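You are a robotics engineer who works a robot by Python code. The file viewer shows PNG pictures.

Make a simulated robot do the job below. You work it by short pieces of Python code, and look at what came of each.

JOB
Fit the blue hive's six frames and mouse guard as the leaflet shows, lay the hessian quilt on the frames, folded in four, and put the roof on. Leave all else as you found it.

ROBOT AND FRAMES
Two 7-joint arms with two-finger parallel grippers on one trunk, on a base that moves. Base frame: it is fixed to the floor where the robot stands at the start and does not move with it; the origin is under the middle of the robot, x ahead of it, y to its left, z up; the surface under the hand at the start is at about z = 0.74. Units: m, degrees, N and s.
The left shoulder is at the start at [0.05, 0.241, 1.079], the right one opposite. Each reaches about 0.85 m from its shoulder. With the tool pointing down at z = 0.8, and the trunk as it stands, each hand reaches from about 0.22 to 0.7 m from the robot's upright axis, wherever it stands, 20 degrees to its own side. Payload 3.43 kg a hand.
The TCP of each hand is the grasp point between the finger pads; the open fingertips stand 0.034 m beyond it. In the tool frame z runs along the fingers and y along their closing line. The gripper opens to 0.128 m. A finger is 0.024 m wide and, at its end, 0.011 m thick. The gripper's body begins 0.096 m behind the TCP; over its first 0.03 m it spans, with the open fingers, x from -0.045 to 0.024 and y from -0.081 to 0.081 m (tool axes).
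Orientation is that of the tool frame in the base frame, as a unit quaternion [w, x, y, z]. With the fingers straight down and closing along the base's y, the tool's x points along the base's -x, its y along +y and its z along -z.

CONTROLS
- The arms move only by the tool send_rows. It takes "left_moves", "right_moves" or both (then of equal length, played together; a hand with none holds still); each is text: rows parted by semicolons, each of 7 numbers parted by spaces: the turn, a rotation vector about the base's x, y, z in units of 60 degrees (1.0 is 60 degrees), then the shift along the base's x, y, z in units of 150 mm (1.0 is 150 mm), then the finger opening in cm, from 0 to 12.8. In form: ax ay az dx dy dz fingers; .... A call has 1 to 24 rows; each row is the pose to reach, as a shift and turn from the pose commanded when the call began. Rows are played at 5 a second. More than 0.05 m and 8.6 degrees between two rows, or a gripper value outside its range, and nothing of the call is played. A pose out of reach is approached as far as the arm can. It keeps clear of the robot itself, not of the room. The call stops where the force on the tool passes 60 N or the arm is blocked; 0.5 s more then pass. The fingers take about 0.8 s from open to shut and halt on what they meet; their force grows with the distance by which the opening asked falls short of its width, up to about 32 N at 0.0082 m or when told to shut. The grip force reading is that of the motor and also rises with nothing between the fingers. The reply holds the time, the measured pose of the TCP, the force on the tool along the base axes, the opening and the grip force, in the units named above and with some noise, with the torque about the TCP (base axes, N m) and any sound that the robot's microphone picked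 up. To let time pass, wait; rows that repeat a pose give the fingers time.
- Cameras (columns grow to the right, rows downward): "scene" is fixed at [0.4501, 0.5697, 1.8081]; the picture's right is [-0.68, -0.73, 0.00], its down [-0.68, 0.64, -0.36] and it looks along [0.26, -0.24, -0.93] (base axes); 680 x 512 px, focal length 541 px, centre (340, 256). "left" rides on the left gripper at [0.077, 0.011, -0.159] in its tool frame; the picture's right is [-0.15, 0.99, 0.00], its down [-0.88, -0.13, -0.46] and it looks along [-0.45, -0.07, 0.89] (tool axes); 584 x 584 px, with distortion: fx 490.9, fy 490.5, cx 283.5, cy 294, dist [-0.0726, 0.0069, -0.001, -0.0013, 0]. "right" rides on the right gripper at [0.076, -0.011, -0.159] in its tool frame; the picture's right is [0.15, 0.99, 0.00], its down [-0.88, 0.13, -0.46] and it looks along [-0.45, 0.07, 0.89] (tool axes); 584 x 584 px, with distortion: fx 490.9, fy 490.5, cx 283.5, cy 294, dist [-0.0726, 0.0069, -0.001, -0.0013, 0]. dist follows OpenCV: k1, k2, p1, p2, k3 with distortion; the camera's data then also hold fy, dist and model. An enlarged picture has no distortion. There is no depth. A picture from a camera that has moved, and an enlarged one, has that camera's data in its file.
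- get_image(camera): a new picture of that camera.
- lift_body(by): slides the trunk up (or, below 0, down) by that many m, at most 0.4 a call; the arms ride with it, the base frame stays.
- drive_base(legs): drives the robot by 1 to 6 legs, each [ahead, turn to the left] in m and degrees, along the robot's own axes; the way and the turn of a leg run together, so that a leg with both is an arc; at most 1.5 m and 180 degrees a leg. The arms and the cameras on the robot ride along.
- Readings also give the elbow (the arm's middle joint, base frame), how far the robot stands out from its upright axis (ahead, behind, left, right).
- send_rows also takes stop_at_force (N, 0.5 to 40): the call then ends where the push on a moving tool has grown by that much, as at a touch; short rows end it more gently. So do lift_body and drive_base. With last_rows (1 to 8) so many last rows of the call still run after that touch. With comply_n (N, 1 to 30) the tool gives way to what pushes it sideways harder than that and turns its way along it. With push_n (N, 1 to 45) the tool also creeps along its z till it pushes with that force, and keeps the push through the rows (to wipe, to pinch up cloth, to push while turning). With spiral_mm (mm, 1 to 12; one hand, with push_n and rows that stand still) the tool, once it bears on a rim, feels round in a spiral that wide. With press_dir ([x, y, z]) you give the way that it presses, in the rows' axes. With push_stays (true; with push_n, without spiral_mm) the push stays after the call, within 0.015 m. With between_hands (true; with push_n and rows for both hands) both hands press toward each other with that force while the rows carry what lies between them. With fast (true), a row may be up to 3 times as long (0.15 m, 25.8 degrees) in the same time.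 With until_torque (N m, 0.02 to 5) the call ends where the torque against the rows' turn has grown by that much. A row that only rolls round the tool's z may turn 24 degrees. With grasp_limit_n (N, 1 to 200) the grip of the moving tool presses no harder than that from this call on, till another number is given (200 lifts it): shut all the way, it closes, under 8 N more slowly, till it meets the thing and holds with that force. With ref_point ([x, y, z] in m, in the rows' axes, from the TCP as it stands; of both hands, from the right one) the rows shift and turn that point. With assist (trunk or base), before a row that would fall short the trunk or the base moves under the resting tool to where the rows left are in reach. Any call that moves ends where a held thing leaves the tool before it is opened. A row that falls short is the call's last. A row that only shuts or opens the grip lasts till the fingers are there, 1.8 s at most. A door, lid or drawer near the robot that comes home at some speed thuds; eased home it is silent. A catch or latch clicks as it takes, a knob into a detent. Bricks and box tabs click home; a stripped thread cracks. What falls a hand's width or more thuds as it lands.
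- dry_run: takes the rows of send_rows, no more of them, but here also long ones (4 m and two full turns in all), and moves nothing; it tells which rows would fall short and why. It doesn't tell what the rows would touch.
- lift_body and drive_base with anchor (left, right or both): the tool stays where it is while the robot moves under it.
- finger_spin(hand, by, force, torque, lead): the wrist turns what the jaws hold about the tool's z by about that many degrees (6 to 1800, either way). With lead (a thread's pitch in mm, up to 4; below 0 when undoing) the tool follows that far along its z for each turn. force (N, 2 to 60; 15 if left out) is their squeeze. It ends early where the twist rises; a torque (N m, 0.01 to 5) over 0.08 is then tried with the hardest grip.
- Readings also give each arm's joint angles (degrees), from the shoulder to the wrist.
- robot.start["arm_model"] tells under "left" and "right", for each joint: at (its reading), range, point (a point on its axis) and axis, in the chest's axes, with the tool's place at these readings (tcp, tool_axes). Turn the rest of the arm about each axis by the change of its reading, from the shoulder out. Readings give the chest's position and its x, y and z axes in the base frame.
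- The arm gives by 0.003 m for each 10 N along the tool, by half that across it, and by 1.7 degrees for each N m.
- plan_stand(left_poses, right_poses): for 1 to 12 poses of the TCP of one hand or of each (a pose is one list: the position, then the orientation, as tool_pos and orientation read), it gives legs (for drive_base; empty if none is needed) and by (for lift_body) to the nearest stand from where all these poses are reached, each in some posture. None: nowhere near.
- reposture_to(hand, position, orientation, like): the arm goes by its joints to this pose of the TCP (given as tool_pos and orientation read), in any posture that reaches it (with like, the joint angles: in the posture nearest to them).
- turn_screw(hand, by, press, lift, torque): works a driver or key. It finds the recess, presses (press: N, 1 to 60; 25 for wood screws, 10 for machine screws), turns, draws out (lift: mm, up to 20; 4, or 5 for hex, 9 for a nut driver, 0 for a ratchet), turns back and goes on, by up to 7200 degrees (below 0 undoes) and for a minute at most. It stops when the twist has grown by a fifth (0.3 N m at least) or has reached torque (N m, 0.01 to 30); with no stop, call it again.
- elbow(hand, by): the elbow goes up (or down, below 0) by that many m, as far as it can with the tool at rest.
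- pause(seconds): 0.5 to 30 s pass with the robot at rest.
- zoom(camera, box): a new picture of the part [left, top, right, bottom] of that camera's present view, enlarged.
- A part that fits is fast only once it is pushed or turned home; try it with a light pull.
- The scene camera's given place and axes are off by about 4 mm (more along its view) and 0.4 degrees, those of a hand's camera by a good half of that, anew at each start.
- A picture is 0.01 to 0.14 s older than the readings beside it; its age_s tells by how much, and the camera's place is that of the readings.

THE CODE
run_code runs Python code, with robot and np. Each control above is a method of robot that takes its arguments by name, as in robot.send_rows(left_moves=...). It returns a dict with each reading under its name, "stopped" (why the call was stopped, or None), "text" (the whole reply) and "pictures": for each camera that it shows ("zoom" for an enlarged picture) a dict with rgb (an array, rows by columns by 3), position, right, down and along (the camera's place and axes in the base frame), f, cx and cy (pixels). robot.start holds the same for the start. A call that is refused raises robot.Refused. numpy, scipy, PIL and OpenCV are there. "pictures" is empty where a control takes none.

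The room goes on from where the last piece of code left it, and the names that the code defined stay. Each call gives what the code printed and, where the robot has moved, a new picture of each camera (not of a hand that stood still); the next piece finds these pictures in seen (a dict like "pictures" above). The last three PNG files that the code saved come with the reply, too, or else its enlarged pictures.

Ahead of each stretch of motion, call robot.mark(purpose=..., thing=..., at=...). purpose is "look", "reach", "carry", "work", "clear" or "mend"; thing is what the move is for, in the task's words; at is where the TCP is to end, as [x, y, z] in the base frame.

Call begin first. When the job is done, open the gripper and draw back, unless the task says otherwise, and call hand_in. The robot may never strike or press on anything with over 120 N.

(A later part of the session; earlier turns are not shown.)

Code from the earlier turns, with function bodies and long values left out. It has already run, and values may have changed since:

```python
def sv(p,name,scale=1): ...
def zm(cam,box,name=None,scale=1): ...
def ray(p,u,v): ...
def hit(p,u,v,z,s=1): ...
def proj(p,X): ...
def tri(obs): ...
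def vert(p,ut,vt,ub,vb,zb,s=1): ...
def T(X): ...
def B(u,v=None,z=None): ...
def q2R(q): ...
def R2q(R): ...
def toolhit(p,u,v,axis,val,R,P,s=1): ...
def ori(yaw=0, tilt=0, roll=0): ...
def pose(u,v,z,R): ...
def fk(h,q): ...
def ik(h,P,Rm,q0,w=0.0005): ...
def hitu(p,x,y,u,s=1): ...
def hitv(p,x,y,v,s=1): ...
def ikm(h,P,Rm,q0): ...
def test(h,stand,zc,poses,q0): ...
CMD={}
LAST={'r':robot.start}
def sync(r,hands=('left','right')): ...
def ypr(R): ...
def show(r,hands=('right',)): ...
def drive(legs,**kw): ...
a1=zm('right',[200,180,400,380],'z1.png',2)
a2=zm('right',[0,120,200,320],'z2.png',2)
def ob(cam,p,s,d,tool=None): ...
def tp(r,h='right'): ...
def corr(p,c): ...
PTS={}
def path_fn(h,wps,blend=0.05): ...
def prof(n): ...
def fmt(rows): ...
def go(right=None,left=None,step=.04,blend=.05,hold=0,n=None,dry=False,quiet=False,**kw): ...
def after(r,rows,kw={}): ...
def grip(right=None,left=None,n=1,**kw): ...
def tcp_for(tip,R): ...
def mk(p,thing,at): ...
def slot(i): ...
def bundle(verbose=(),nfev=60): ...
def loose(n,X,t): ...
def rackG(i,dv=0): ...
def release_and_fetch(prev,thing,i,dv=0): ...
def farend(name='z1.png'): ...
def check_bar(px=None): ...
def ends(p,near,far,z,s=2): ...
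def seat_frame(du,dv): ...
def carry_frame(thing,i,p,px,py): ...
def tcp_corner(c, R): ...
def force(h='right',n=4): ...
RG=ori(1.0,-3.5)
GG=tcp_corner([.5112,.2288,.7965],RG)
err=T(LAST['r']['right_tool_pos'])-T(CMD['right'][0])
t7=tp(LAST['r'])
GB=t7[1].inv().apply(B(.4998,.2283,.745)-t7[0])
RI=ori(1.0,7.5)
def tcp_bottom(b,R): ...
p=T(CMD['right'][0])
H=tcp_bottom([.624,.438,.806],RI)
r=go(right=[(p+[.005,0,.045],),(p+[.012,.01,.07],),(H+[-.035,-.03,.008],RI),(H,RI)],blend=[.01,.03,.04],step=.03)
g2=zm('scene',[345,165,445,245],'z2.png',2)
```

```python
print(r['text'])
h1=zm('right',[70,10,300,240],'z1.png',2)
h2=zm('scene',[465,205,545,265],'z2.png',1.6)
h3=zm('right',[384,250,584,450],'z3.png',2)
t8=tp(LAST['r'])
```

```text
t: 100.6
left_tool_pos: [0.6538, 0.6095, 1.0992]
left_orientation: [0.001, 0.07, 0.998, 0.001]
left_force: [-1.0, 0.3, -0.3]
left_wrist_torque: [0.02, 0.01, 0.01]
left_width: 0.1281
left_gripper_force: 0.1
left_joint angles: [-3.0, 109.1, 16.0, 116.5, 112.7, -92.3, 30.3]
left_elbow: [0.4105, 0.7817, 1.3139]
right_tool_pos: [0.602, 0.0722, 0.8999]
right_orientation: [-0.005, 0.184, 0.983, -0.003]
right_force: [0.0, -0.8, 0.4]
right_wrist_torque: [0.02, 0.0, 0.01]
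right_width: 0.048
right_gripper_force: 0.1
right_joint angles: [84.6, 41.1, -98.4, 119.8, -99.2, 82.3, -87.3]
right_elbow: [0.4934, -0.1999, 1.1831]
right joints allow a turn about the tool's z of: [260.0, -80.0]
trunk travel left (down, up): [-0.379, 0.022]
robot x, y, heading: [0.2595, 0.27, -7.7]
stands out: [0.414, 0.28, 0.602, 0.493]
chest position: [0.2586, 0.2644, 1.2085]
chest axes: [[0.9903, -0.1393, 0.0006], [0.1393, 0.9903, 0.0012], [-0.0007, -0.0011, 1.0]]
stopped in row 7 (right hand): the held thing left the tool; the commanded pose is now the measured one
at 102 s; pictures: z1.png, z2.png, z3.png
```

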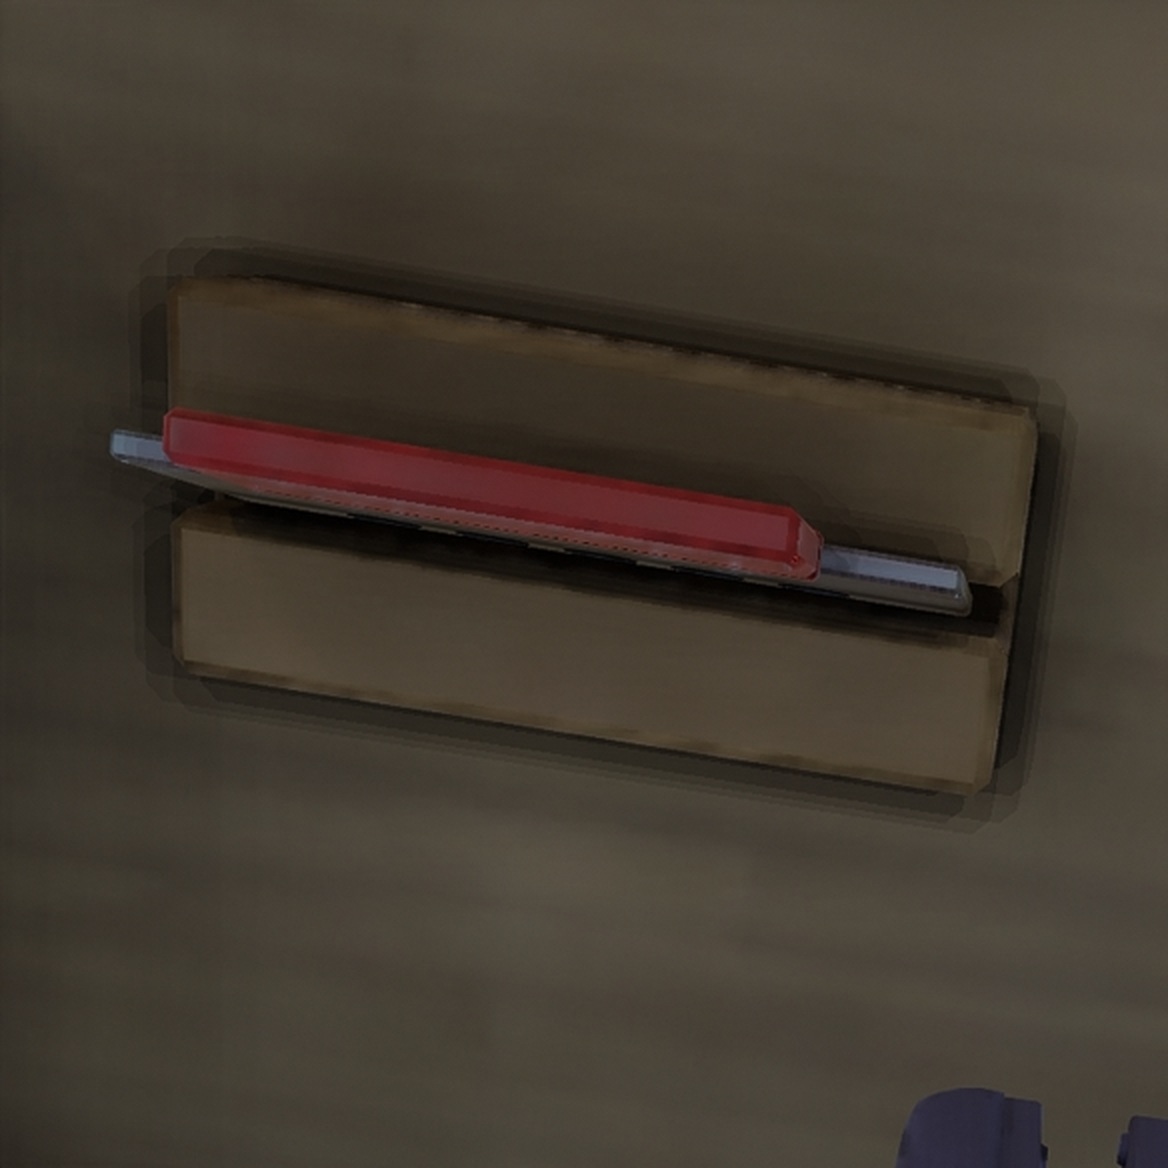

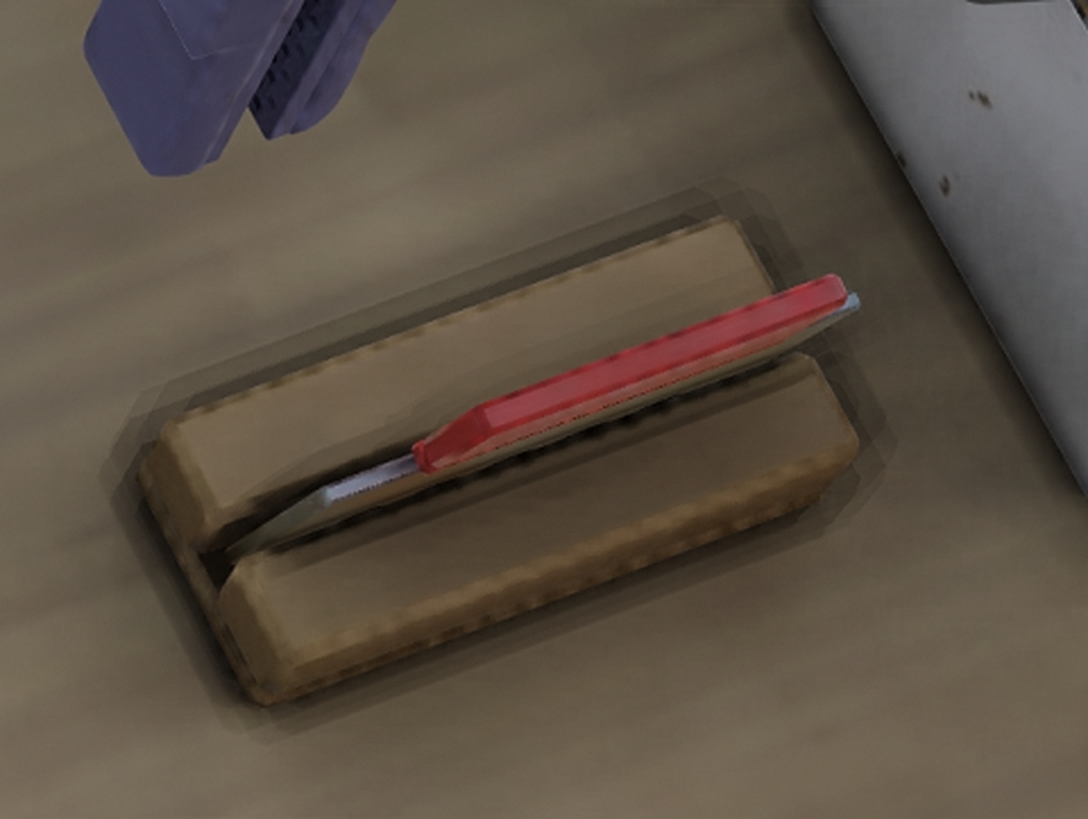

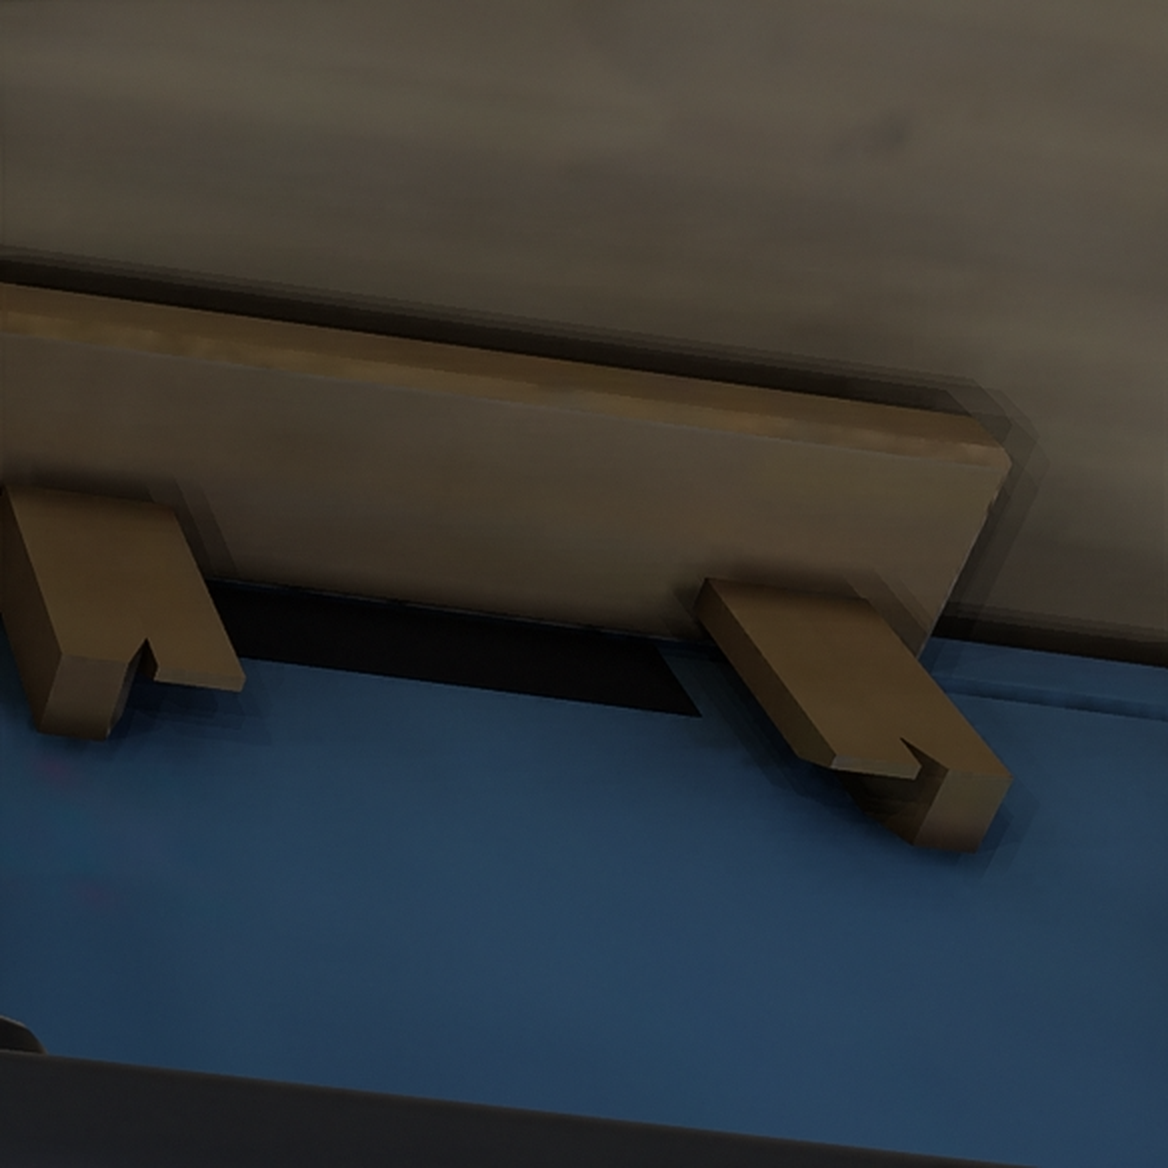

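```python
ob('right',h3,2,{'gLi':(833,758),'gLb':(707,578),'gLt':(1012,778),'gRi':(243,678),'gRb':(176,507),'gRt':(63,655),'entL':(703,717),'gLw':(977,851),'gRw':(40,735)})
ob('scene',g2,2,{'gLi':(395,655),'gLb':(387,754),'gLt':(271,700),'gRi':(802,503),'gRb':(783,607),'gRt':(930,468),'gLw':(245,643),'gRw':(902,408)})
ob('right',a1,2,{'gLw':(488,345),'entL':(339,240)}); ob('right',a2,2,{'gRw':(921,433)})
ob('right',h1,2,{'n_tabL':(800,535),'n_tabR':(166,433),'n_plL':(960,580),'n_plR':(111,444)})
ob('scene',h2,1.6,{'n_tabL':(486,418),'n_tabR':(842,287),'n_plL':(325,496),'n_plR':(857,299)})
bundle(['gLi','gLb','gLt','gRi','gRb','gRt','entL','gLw','gRw','n_tabL','n_tabR','n_plL','n_plR','plL','plR','tabL','tabR','cFL'])
c=corr(h3,'right'); zb=(PTS['gLb'][2]+PTS['gRb'][2])/2
print('front plate foot',T(hit(c,707,578,zb,2)),T(hit(c,697,612,zb,2)),'wall',T(hit(c,660,643,zb,2)))
print('bevel',hitv(c,797,757,T(PTS['gLi'])[1],2),hitv(c,831,769,T(PTS['gLi'])[1],2))
print('side bevel foot',hitu(c,902,738,T(PTS['gLi'])[0],2),hitu(c,148,638,T(PTS['gRi'])[0],2),'top',hitu(c,946,770,T(PTS['gLi'])[0],2),hitu(c,135,655,T(PTS['gRi'])[0],2))
```

```text
big right gLi [ 0.0013 -0.0011]
  big right b6 [-0.0006  0.0014]
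scene [-0.0049  0.0025 -0.004 ] [-0.0269 -0.3159 -0.52  ]
right [ 0.0008 -0.0019  0.0019] [-0.0274  0.1029  0.0556]
left [ 0.0013 -0.0001  0.0016] [-0.0008  0.0666  0.1316]
cFL [0.6355 0.573  0.9087]
entL [0.6348 0.4724 0.7734]
gLb [0.6234 0.4752 0.7577]
gLi [0.6247 0.4754 0.7946]
gLt [0.6236 0.4973 0.7953]
gLw [0.6342 0.4974 0.7956]
gRb [0.6242 0.403  0.7585]
gRi [0.6261 0.4032 0.7939]
gRt [0.6252 0.3814 0.7943]
gRw [0.6361 0.3813 0.7955]
n_plL [0.4902 0.2729 0.7891]
n_plR [0.491  0.1836 0.7902]
n_tabL [0.4844 0.2586 0.8203]
n_tabR [0.4853 0.1993 0.8188]
plL [0.4976 0.2734 0.7873]
plR [0.498  0.1835 0.7883]
tabL [0.4966 0.2579 0.8162]
tabR [0.4973 0.1986 0.8163]
front plate foot [0.6227 0.4751 0.7581] [0.628  0.4758 0.7581] wall [0.6336 0.4728 0.7581]
bevel [0.6281 0.4754 0.7892] [0.6249 0.4754 0.7957]
side bevel foot [0.6247 0.4885 0.787 ] [0.6261 0.3939 0.7865] top [0.6247 0.4912 0.7927] [0.6261 0.3914 0.7906]
at 102 s; pictures: none, as the robot has not moved
```

```python
RG=ori(0.9,11)
up=np.array([-np.sin(np.radians(11)),0,np.cos(np.radians(11))])
def tcp_pt(c,R,loc): return T(B(c)-R.apply(loc))
GG=tcp_pt(np.array([.4906,.2286,.7896])+up*.0075,RG,[-.003,0,.034]); print(GG)
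CMD['right'][2]=7.2
mk('mend','mouse guard',GG)
r=go(right=[(GG+up*.062,RG,7.2),(GG+up*.03,RG,7.2)],blend=.02,step=.022,grasp_limit_n=200)
g1=zm('right',[150,130,420,400],'z1.png',2)
```

```text
[0.4797 0.2285 0.8298]
t 104.3 stopped None []
  right [0.4747 0.2271 0.8578] yaw,tilt,roll [ 0.8 11.1 -0.5] w 0.0721 gf 0.0 F [-0.2 -0.3  0.6] M [ 0.04 -0.   -0.01] q [77.4, 52.3, -108.7, 141.0, -128.1, 82.4, -72.3]
at 104 s; pictures: scene, right, z1.png
```

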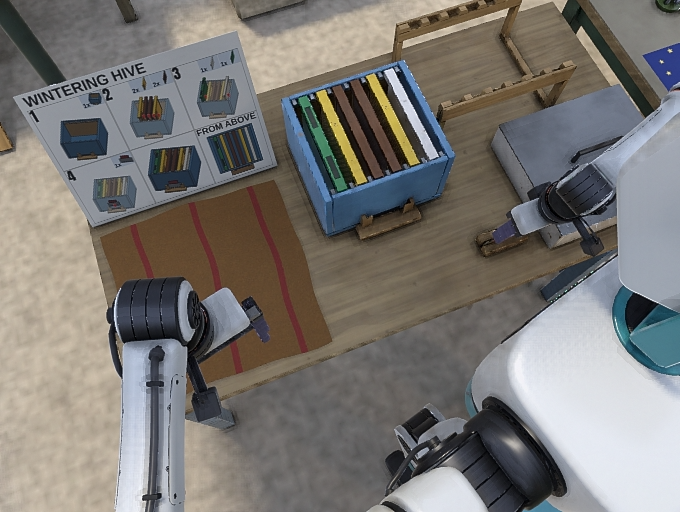

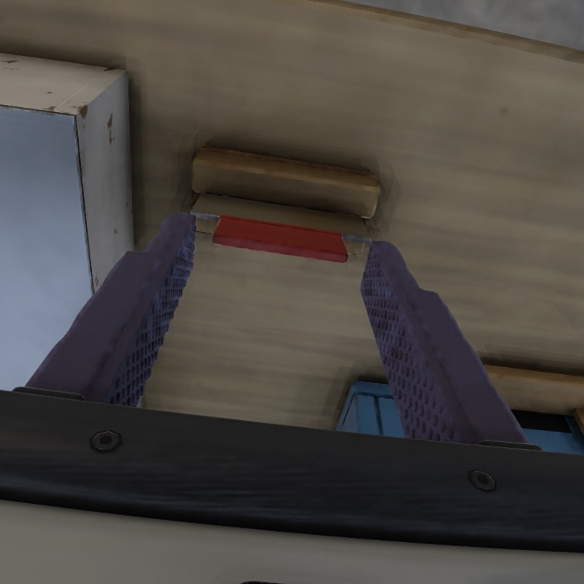

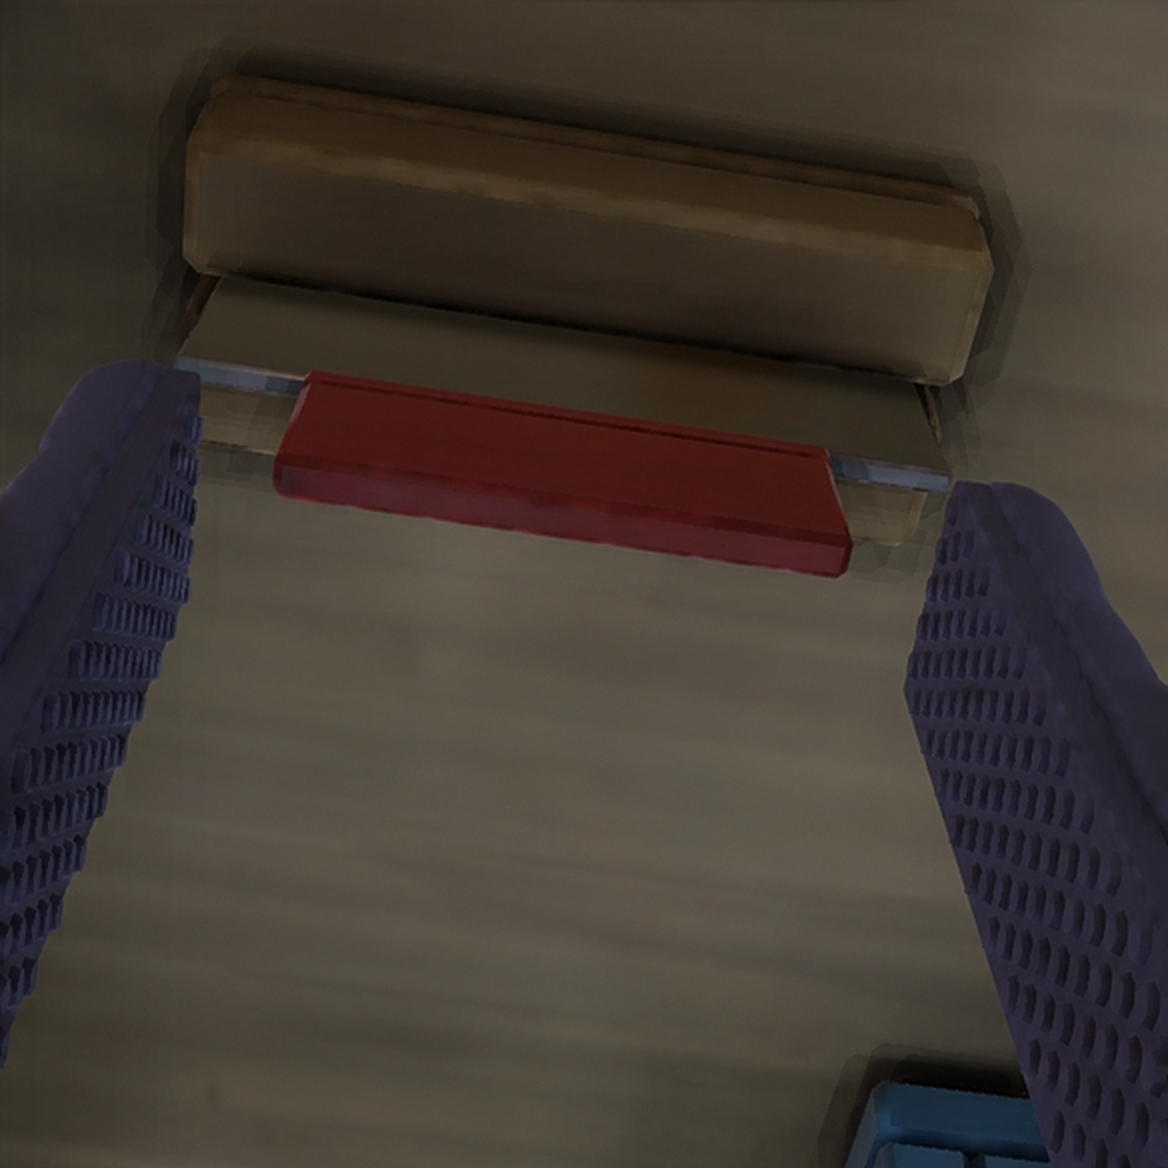

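```python
t9=tp(LAST['r']); c=corr(g1,'right')
for zt in (.038,.040,.042,.044):
    a=toolhit(c,850,557,2,zt,t9[1],t9[0],2); b=toolhit(c,276,476,2,zt,t9[1],t9[0],2); print(zt,a,b,np.linalg.norm(a-b))
print('model',t9[1].inv().apply(PTS['n_tabL']-t9[0]),t9[1].inv().apply(PTS['n_plL']-t9[0]))
for zt in (.068,.072):
    a=toolhit(c,948,480,2,zt,t9[1],t9[0],2); b=toolhit(c,175,364,2,zt,t9[1],t9[0],2); print(zt,a,b,np.linalg.norm(a-b))
```

```text
0.038 [-0.0016  0.0279  0.038 ] [-0.0015 -0.0296  0.038 ] 0.05750652275465274
0.04 [-0.0024  0.0283  0.04  ] [-0.0023 -0.0298  0.04  ] 0.05810070707853012
0.042 [-0.0032  0.0287  0.042 ] [-0.0031 -0.03    0.042 ] 0.05869489140240751
0.044 [-0.004   0.0291  0.044 ] [-0.0039 -0.0302  0.044 ] 0.05928907572628488
model [-0.0028  0.0317  0.0385] [-0.0027  0.0462  0.0701]
0.068 [-0.0026  0.0431  0.068 ] [-0.0019 -0.0445  0.068 ] 0.08759770279744142
0.072 [-0.004   0.0441  0.072 ] [-0.0033 -0.0451  0.072 ] 0.0891649939768749
at 104 s; pictures: none, as the robot has not moved
```

```python
p=T(CMD['right'][0])
r=go(right=[(p-up*.030+[0.0003,0,0],RG,7.0)],step=.012)
r=grip(right=0)
g1=zm('right',[150,130,420,400],'z1.png',2)
g2=zm('scene',[470,200,540,255],'z2.png',1.6)
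```

```text
t 105.7 stopped None []
  right [0.4809 0.2283 0.8291] yaw,tilt,roll [ 0.8 11.2 -0.1] w 0.0702 gf 0.0 F [0.4 0.9 0.4] M [-0.04 -0.04  0.02] q [74.9, 51.5, -112.1, 137.3, -133.3, 78.4, -72.4]
t 107.0 stopped None []
  right [0.4811 0.2283 0.829 ] yaw,tilt,roll [ 0.8 11.2 -0. ] w 0.0586 gf 32.3 F [-0.4 -0.1  0.2] M [ 0.03  0.01 -0.02] q [74.9, 51.5, -112.1, 137.2, -133.3, 78.4, -72.4]
at 107 s; pictures: scene, right, z1.png, z2.png
```

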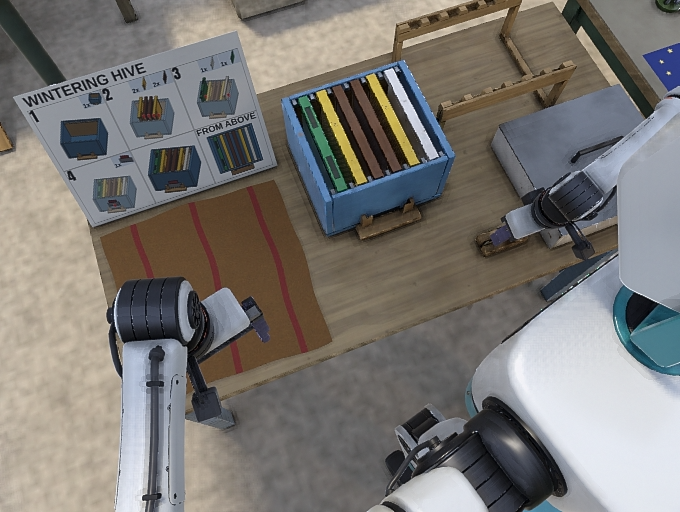

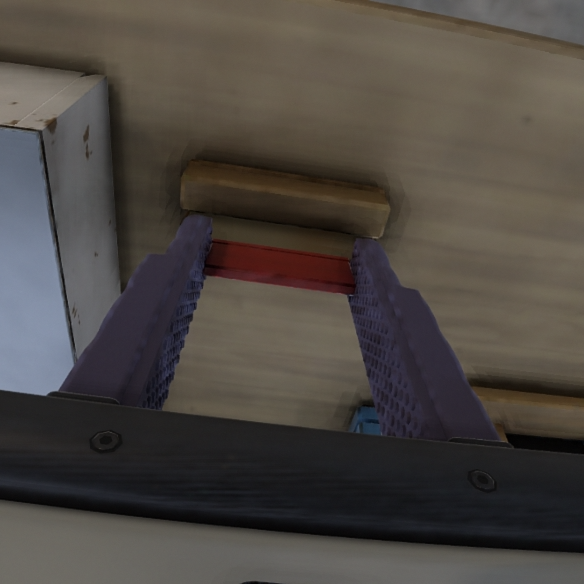

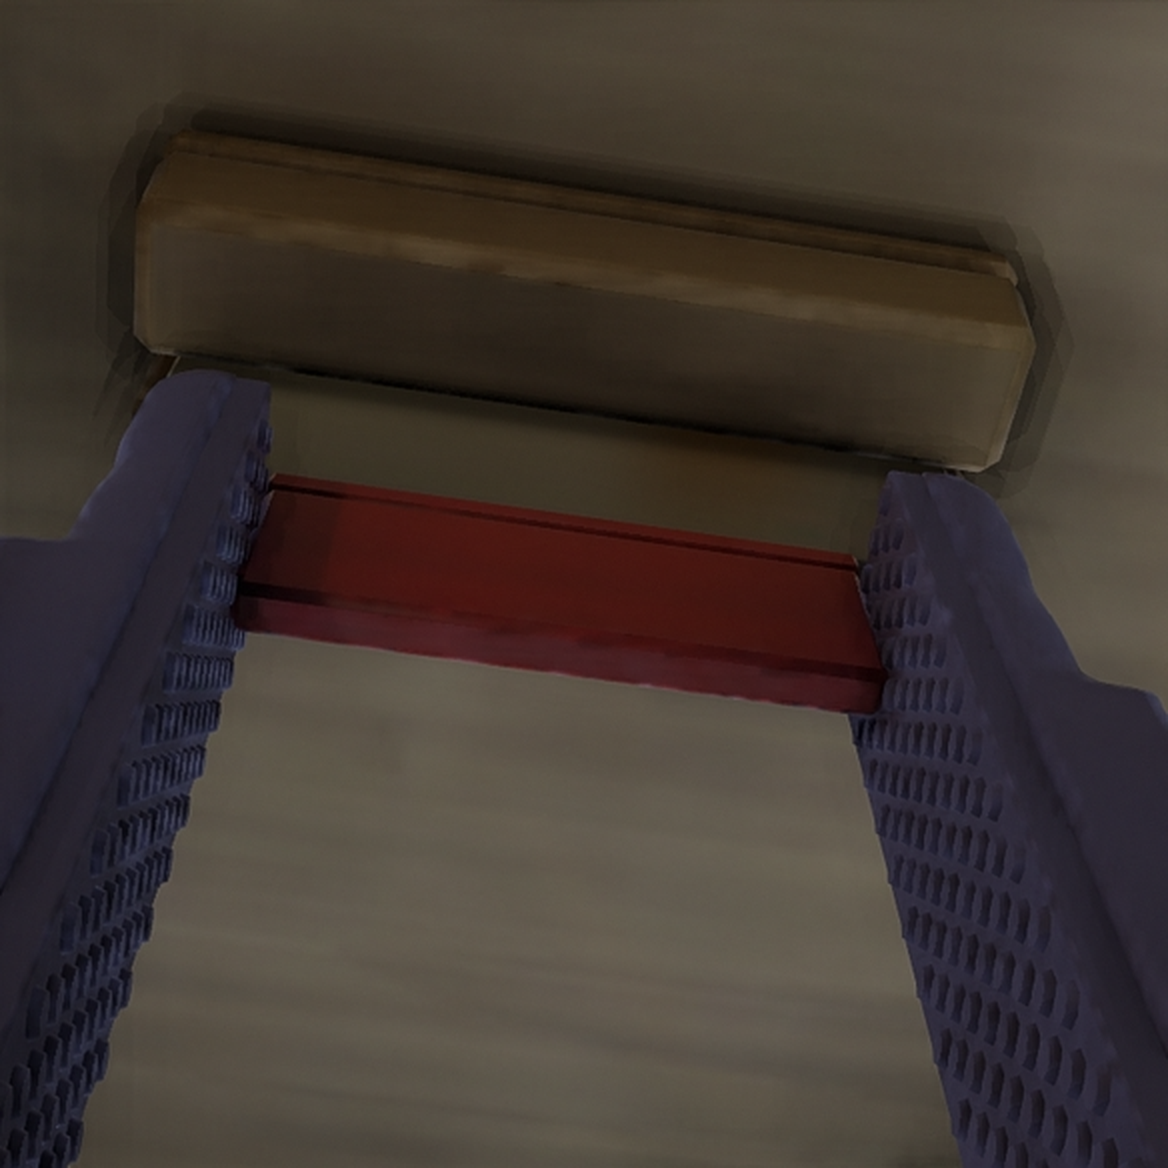

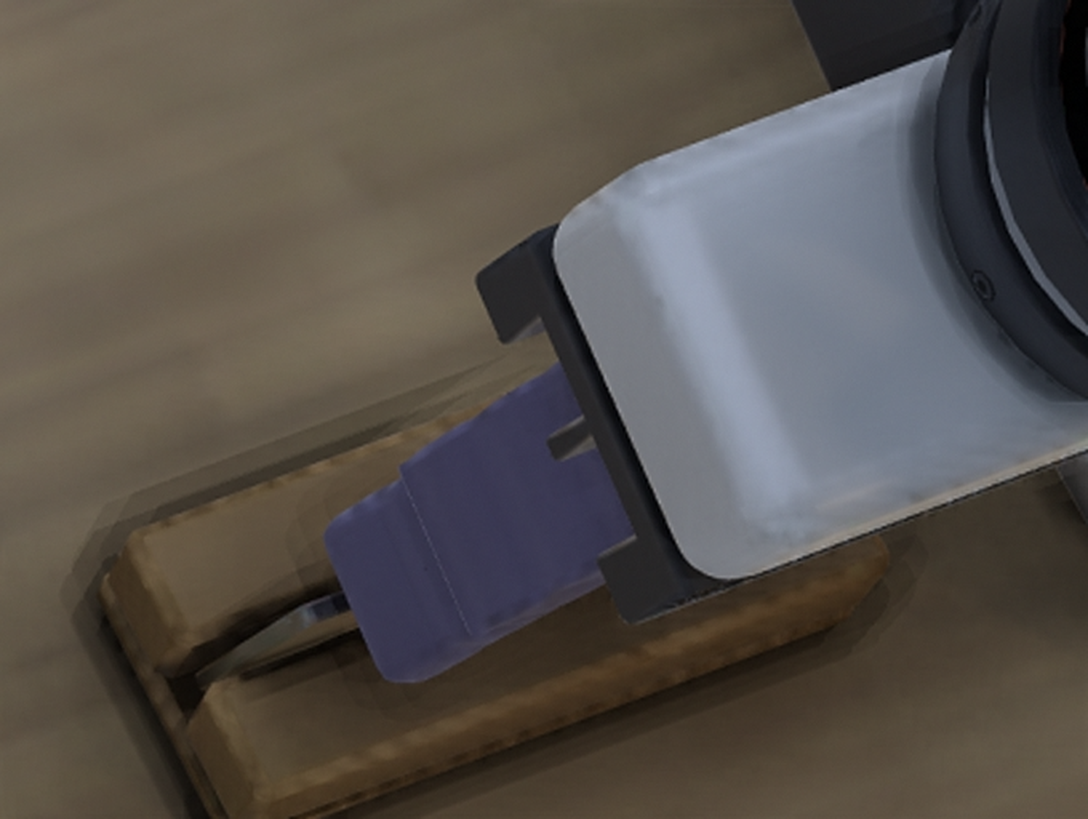

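```python
p=T(CMD['right'][0])
mk('carry','mouse guard',[.615,.4394,.86])
r=go(right=[(p+[-.0032,0,.030],)],n=6,stop_at_force=7)
g1=zm('right',[150,130,420,400],'z1.png',2)
g2=zm('scene',[470,195,540,250],'z2.png',1.6)
```

```text
t 109.0 stopped None []
  right [0.4767 0.2284 0.8586] yaw,tilt,roll [ 0.8 11.2 -0.1] w 0.0586 gf 31.7 F [ 0.3  0.  -0.6] M [ 0.01 -0.03  0.  ] q [78.1, 52.5, -109.5, 141.2, -128.4, 81.6, -72.1]
at 109 s; pictures: scene, right, z1.png, z2.png
```

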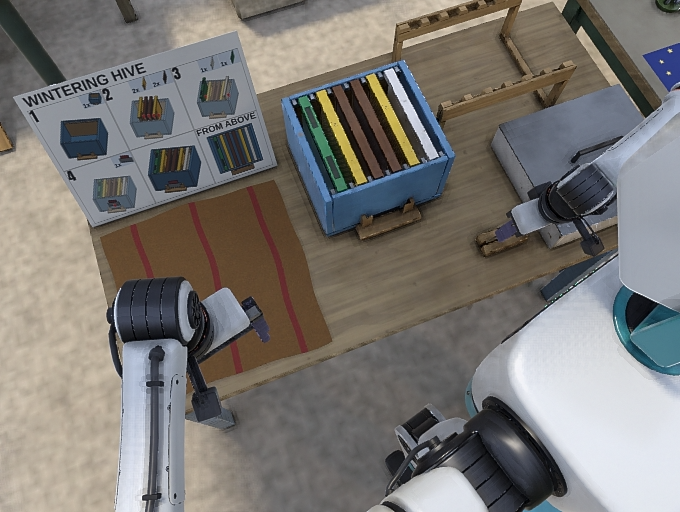

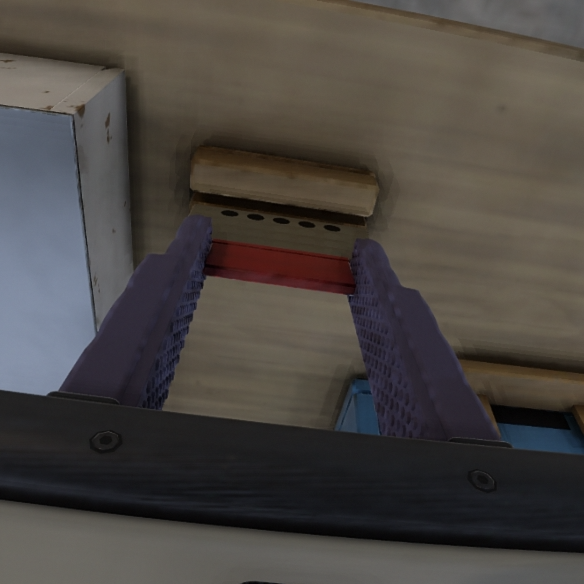

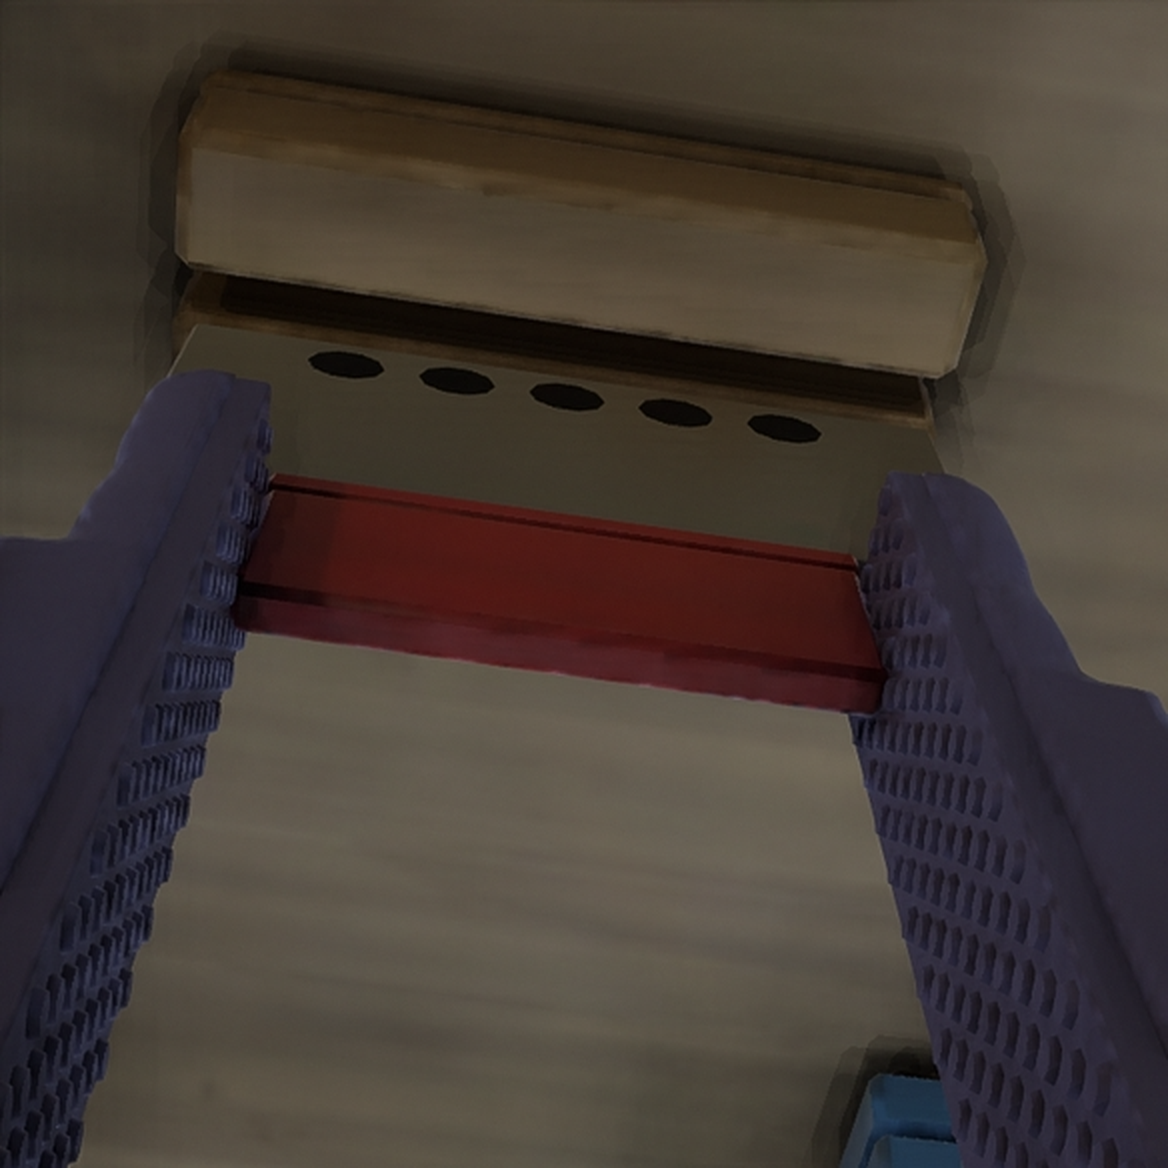

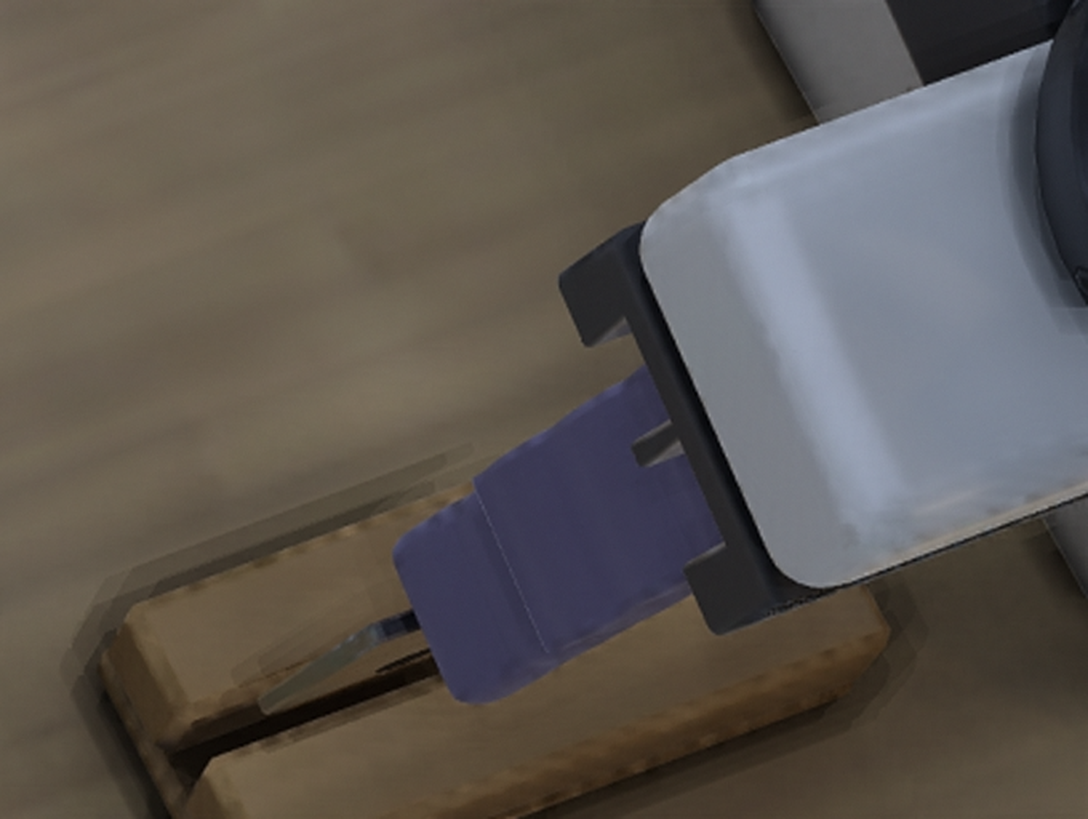

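```python
t10=tp(LAST['r']); c=corr(g1,'right'); cs=corr(g2,'scene')
X,e=tri([(c,931/2,430/2),(cs,263/1.6,712/1.6)]); print(T(X),e,t10[1].inv().apply(X-t10[0]))
for zt in (.078,.082,.086):
    a=toolhit(c,931,430,2,zt,t10[1],t10[0],2); b=toolhit(c,197,325,2,zt,t10[1],t10[0],2); print(zt,a,b,np.linalg.norm(a-b))
for zt in (.038,.042):
    a=toolhit(c,857,562,2,zt,t10[1],t10[0],2); b=toolhit(c,272,481,2,zt,t10[1],t10[0],2); print(zt,a,b,np.linalg.norm(a-b))
GB=np.array([-.0035,0,.084]); RI=ori(1.0,11)
p=T(CMD['right'][0]); H=tcp_bottom([.624,.4394,.804],RI); print(H)
r=go(right=[(p+[.012,.02,.03],),(H+[-.035,-.03,.006],RI),(H,RI)],blend=[.02,.04],step=.03)
g1=zm('right',[130,90,440,400],'z1.png',2)
g2=zm('scene',[345,165,445,245],'z2.png',2)
```

```text
[0.4944 0.2729 0.7735] [0.0005, 0.0005] [-0.0015  0.0445  0.0869]
0.078 [0.0009 0.0423 0.078 ] [ 0.0011 -0.0443  0.078 ] 0.08658226220745104
0.082 [-0.0004  0.0432  0.082 ] [-0.0002 -0.0449  0.082 ] 0.0880532514824229
0.086 [-0.0016  0.0441  0.086 ] [-0.0015 -0.0454  0.086 ] 0.08952424075739479
0.038 [-0.0009  0.0287  0.038 ] [-0.0008 -0.0305  0.038 ] 0.05920797622890713
0.042 [-0.0025  0.0296  0.042 ] [-0.0024 -0.0308  0.042 ] 0.0604197673342043
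[0.6045 0.4391 0.8858]
t 111.5 stopped None []
  right [0.6053 0.4365 0.8878] yaw,tilt,roll [ 0.8 11.2 -0. ] w 0.0586 gf 31.7 F [ 0.3  0.1 -0.4] M [ 0.01 -0.02  0.  ] q [82.2, 14.4, -96.9, 92.4, -109.3, 82.2, -86.1]
at 112 s; pictures: scene, right, z1.png, z2.png
```

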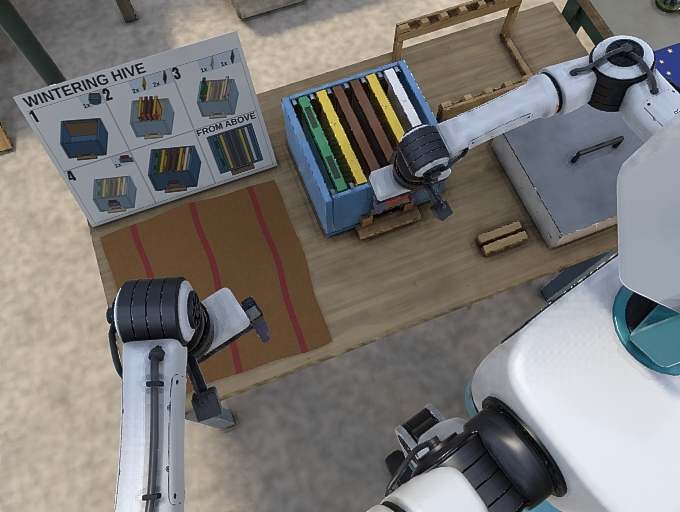

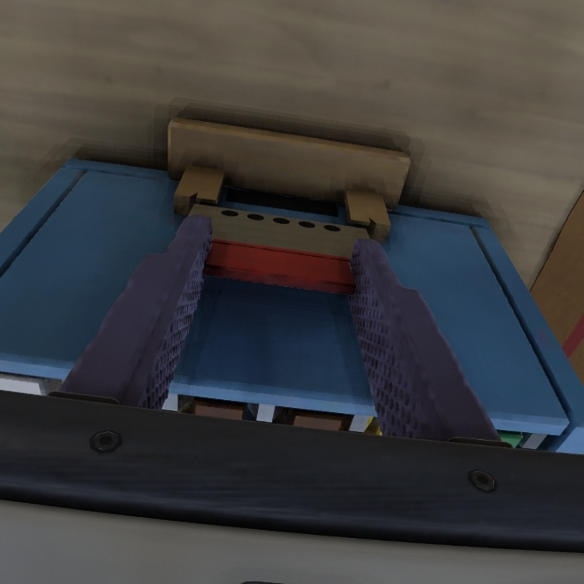

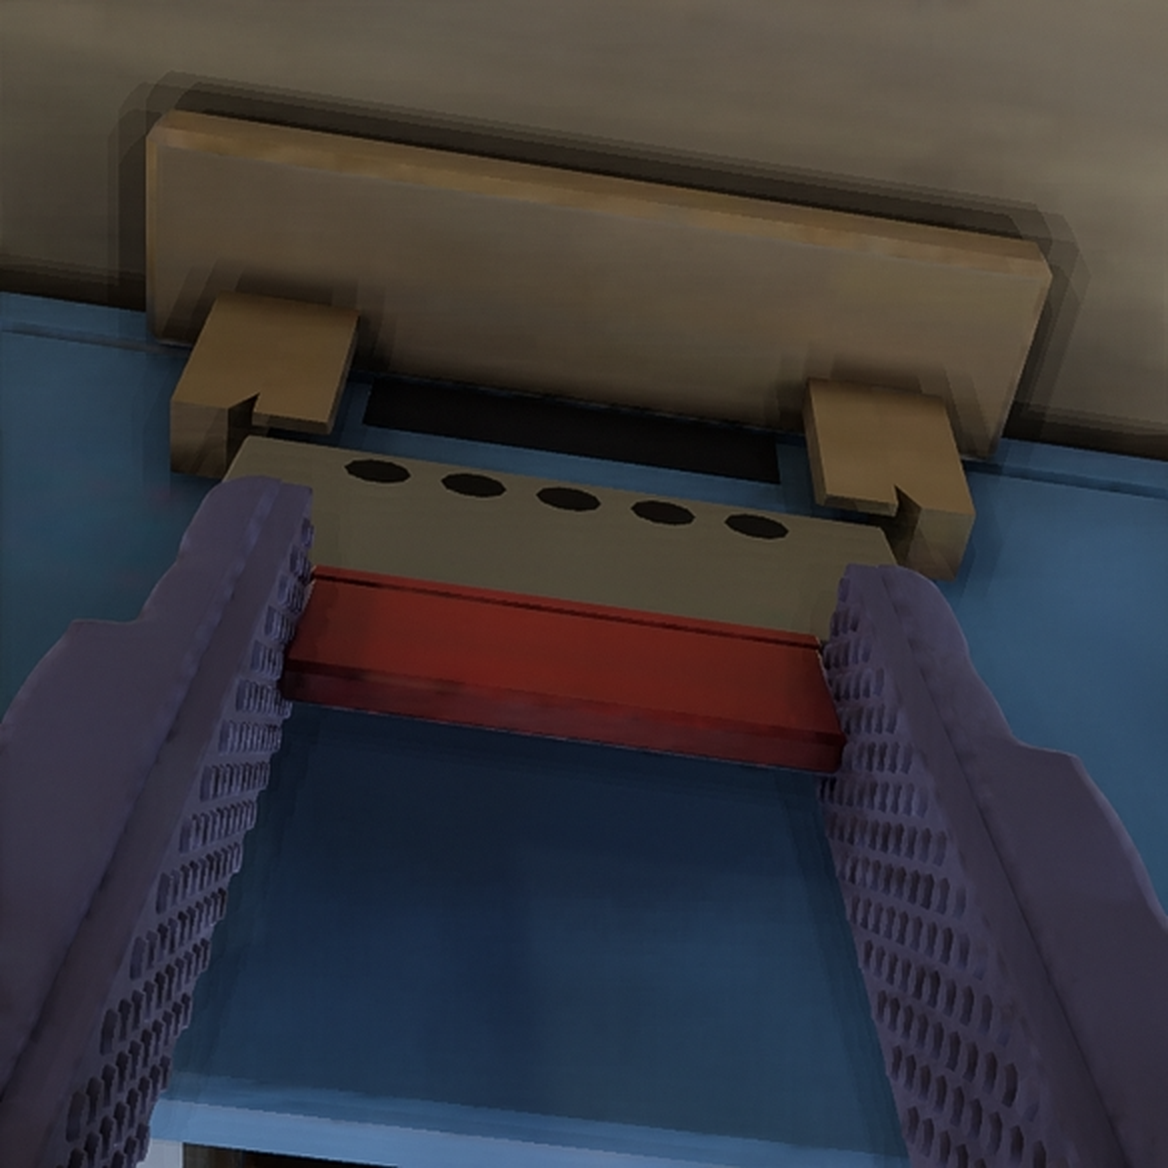

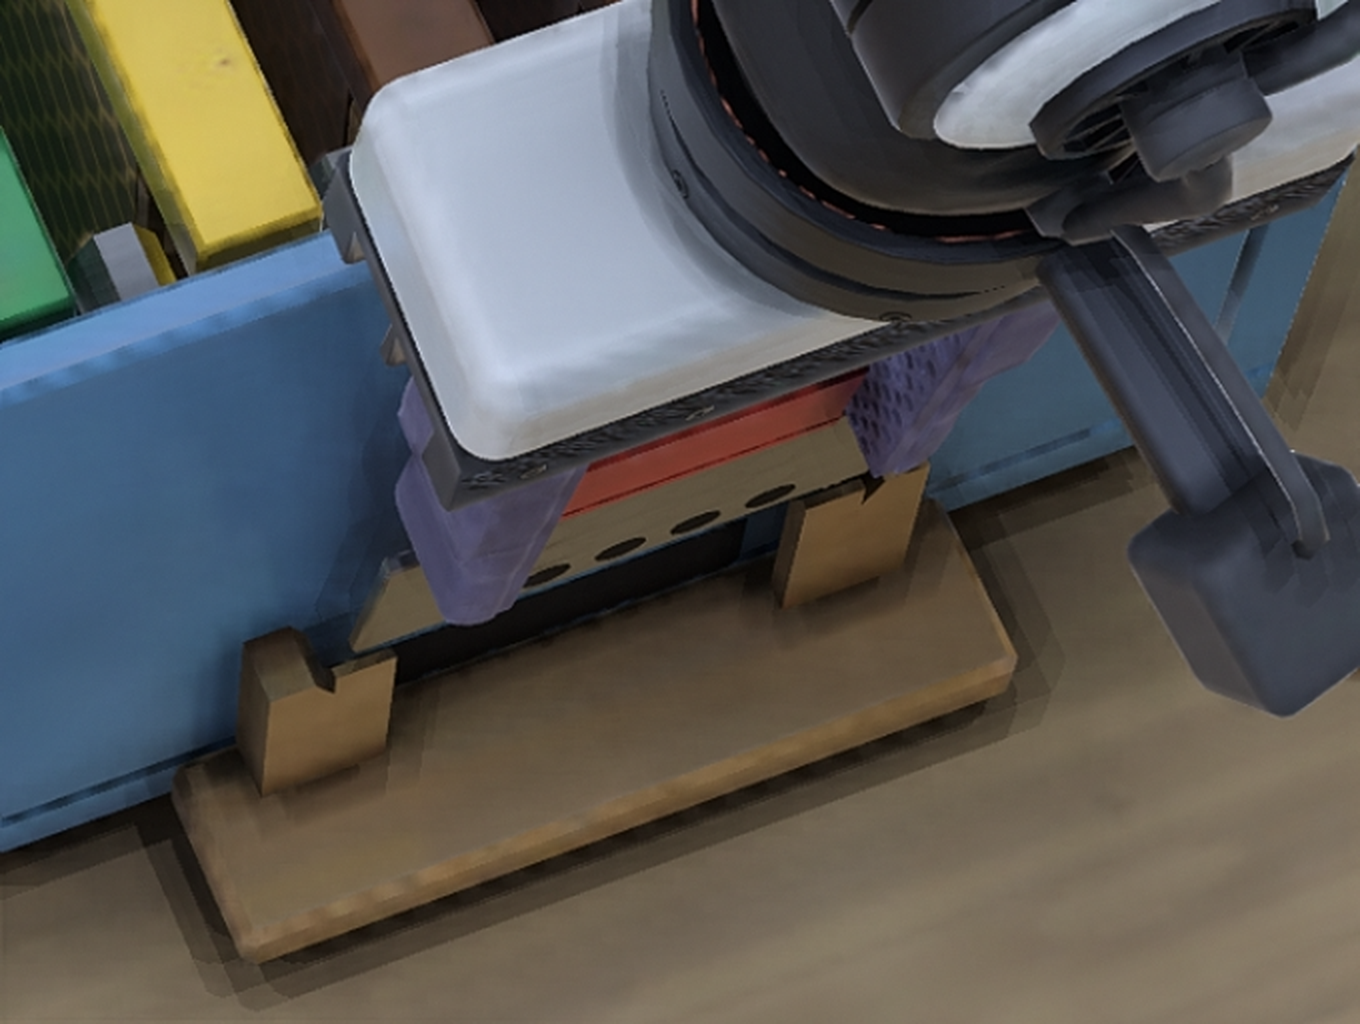

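```python
t11=tp(LAST['r']); c=corr(g1,'right'); cs=corr(g2,'scene')
def tr(h,s): X,e=tri([(c,h[0]/2,h[1]/2),(cs,s[0]/2,s[1]/2)]); return T(X),e
print('plate BL',tr((880,527),(356,650)),'model',T(t11[0]+t11[1].apply([-.0016,.0443,.087])))
print('hole L',tr((756,526),(547,574)),'hole R',tr((377,470),(770,495)))
print('gLi',tr((826,497),(395,655)),'gRi',tr((331,425),(802,503)),'gLt',tr((973,515),(271,700)),'gRt',tr((172,402),(930,468)))
print('gLw',tr((955,580),(245,643)),'gLb',tr((810,379),(387,754)))
for z in (.793,.795,.797): print(z,[T(hit(c,*q,z,2)) for q in [(973,515),(172,402),(955,580),(172,472)]])
```

```text
plate BL (array([0.6242, 0.482 , 0.801 ]), [0.0, 0.0]) model [0.6231 0.4811 0.8028]
hole L (array([0.6091, 0.4579, 0.8363]), [0.0019, 0.0019]) hole R (array([0.6239, 0.4108, 0.807 ]), [0.0, 0.0])
gLi (array([0.6243, 0.4749, 0.794 ]), [0.0002, 0.0002]) gRi (array([0.6264, 0.4026, 0.7925]), [0.0004, 0.0004]) gLt (array([0.6238, 0.4966, 0.794 ]), [0.0001, 0.0001]) gRt (array([0.6244, 0.3809, 0.7954]), [0.0004, 0.0004])
gLw (array([0.6344, 0.4969, 0.7947]), [0.0002, 0.0002]) gLb (array([0.6228, 0.4749, 0.7586]), [0.0004, 0.0004])
0.793 [array([0.6244, 0.4969, 0.793 ]), array([0.626 , 0.3802, 0.793 ]), array([0.6356, 0.4975, 0.793 ]), array([0.6374, 0.3804, 0.793 ])]
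0.795 [array([0.6233, 0.4963, 0.795 ]), array([0.6249, 0.3806, 0.795 ]), array([0.6344, 0.4968, 0.795 ]), array([0.6362, 0.3808, 0.795 ])]
0.797 [array([0.6222, 0.4956, 0.797 ]), array([0.6239, 0.3809, 0.797 ]), array([0.6333, 0.4962, 0.797 ]), array([0.635 , 0.3812, 0.797 ])]
at 112 s; pictures: none, as the robot has not moved
```

```python
GB=np.array([-.0031,-.0005,.0875])
b0=T(CMD['right'][0]+CMD['right'][1].apply(GB)); print(b0,T(t11[0]+t11[1].apply(GB)))
RI=ori(1.1,8.3)
b1=b0+[.0068,.0018,-.003]
b2=b1+[.0005,0,-.027]
mk('carry','mouse guard',tcp_bottom(b2,RI))
r=go(right=[(tcp_bottom(b1,RI),RI),(tcp_bottom(b2,RI),RI)],n=9,blend=.002,stop_at_force=4)
t12=tp(r); print('bottom',T(t12[0]+t12[1].apply(GB)))
g1=zm('right',[130,90,440,400],'z1.png',2)
g2=zm('scene',[345,170,445,250],'z2.png',2)
```

```text
[0.6243 0.4389 0.8005] [0.6253 0.4363 0.8026]
  resync right 0.0022
t 114.0 stopped stopped in row 9 (right hand): the force on the tool changed by as much as was asked; the commanded pose now lies on the row's line, as far along as the tool got []
  right [0.6159 0.4402 0.8587] yaw,tilt,roll [ 0.9  9.  -0.4] w 0.0586 gf 32.2 F [ 0.3 -1.9 -2.2] M [-0.18 -0.19 -0.18] q [79.5, 12.7, -97.7, 85.9, -108.7, 79.6, -90.6]
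bottom [0.6326 0.4393 0.7728]
at 114 s; pictures: scene, right, z1.png, z2.png
```

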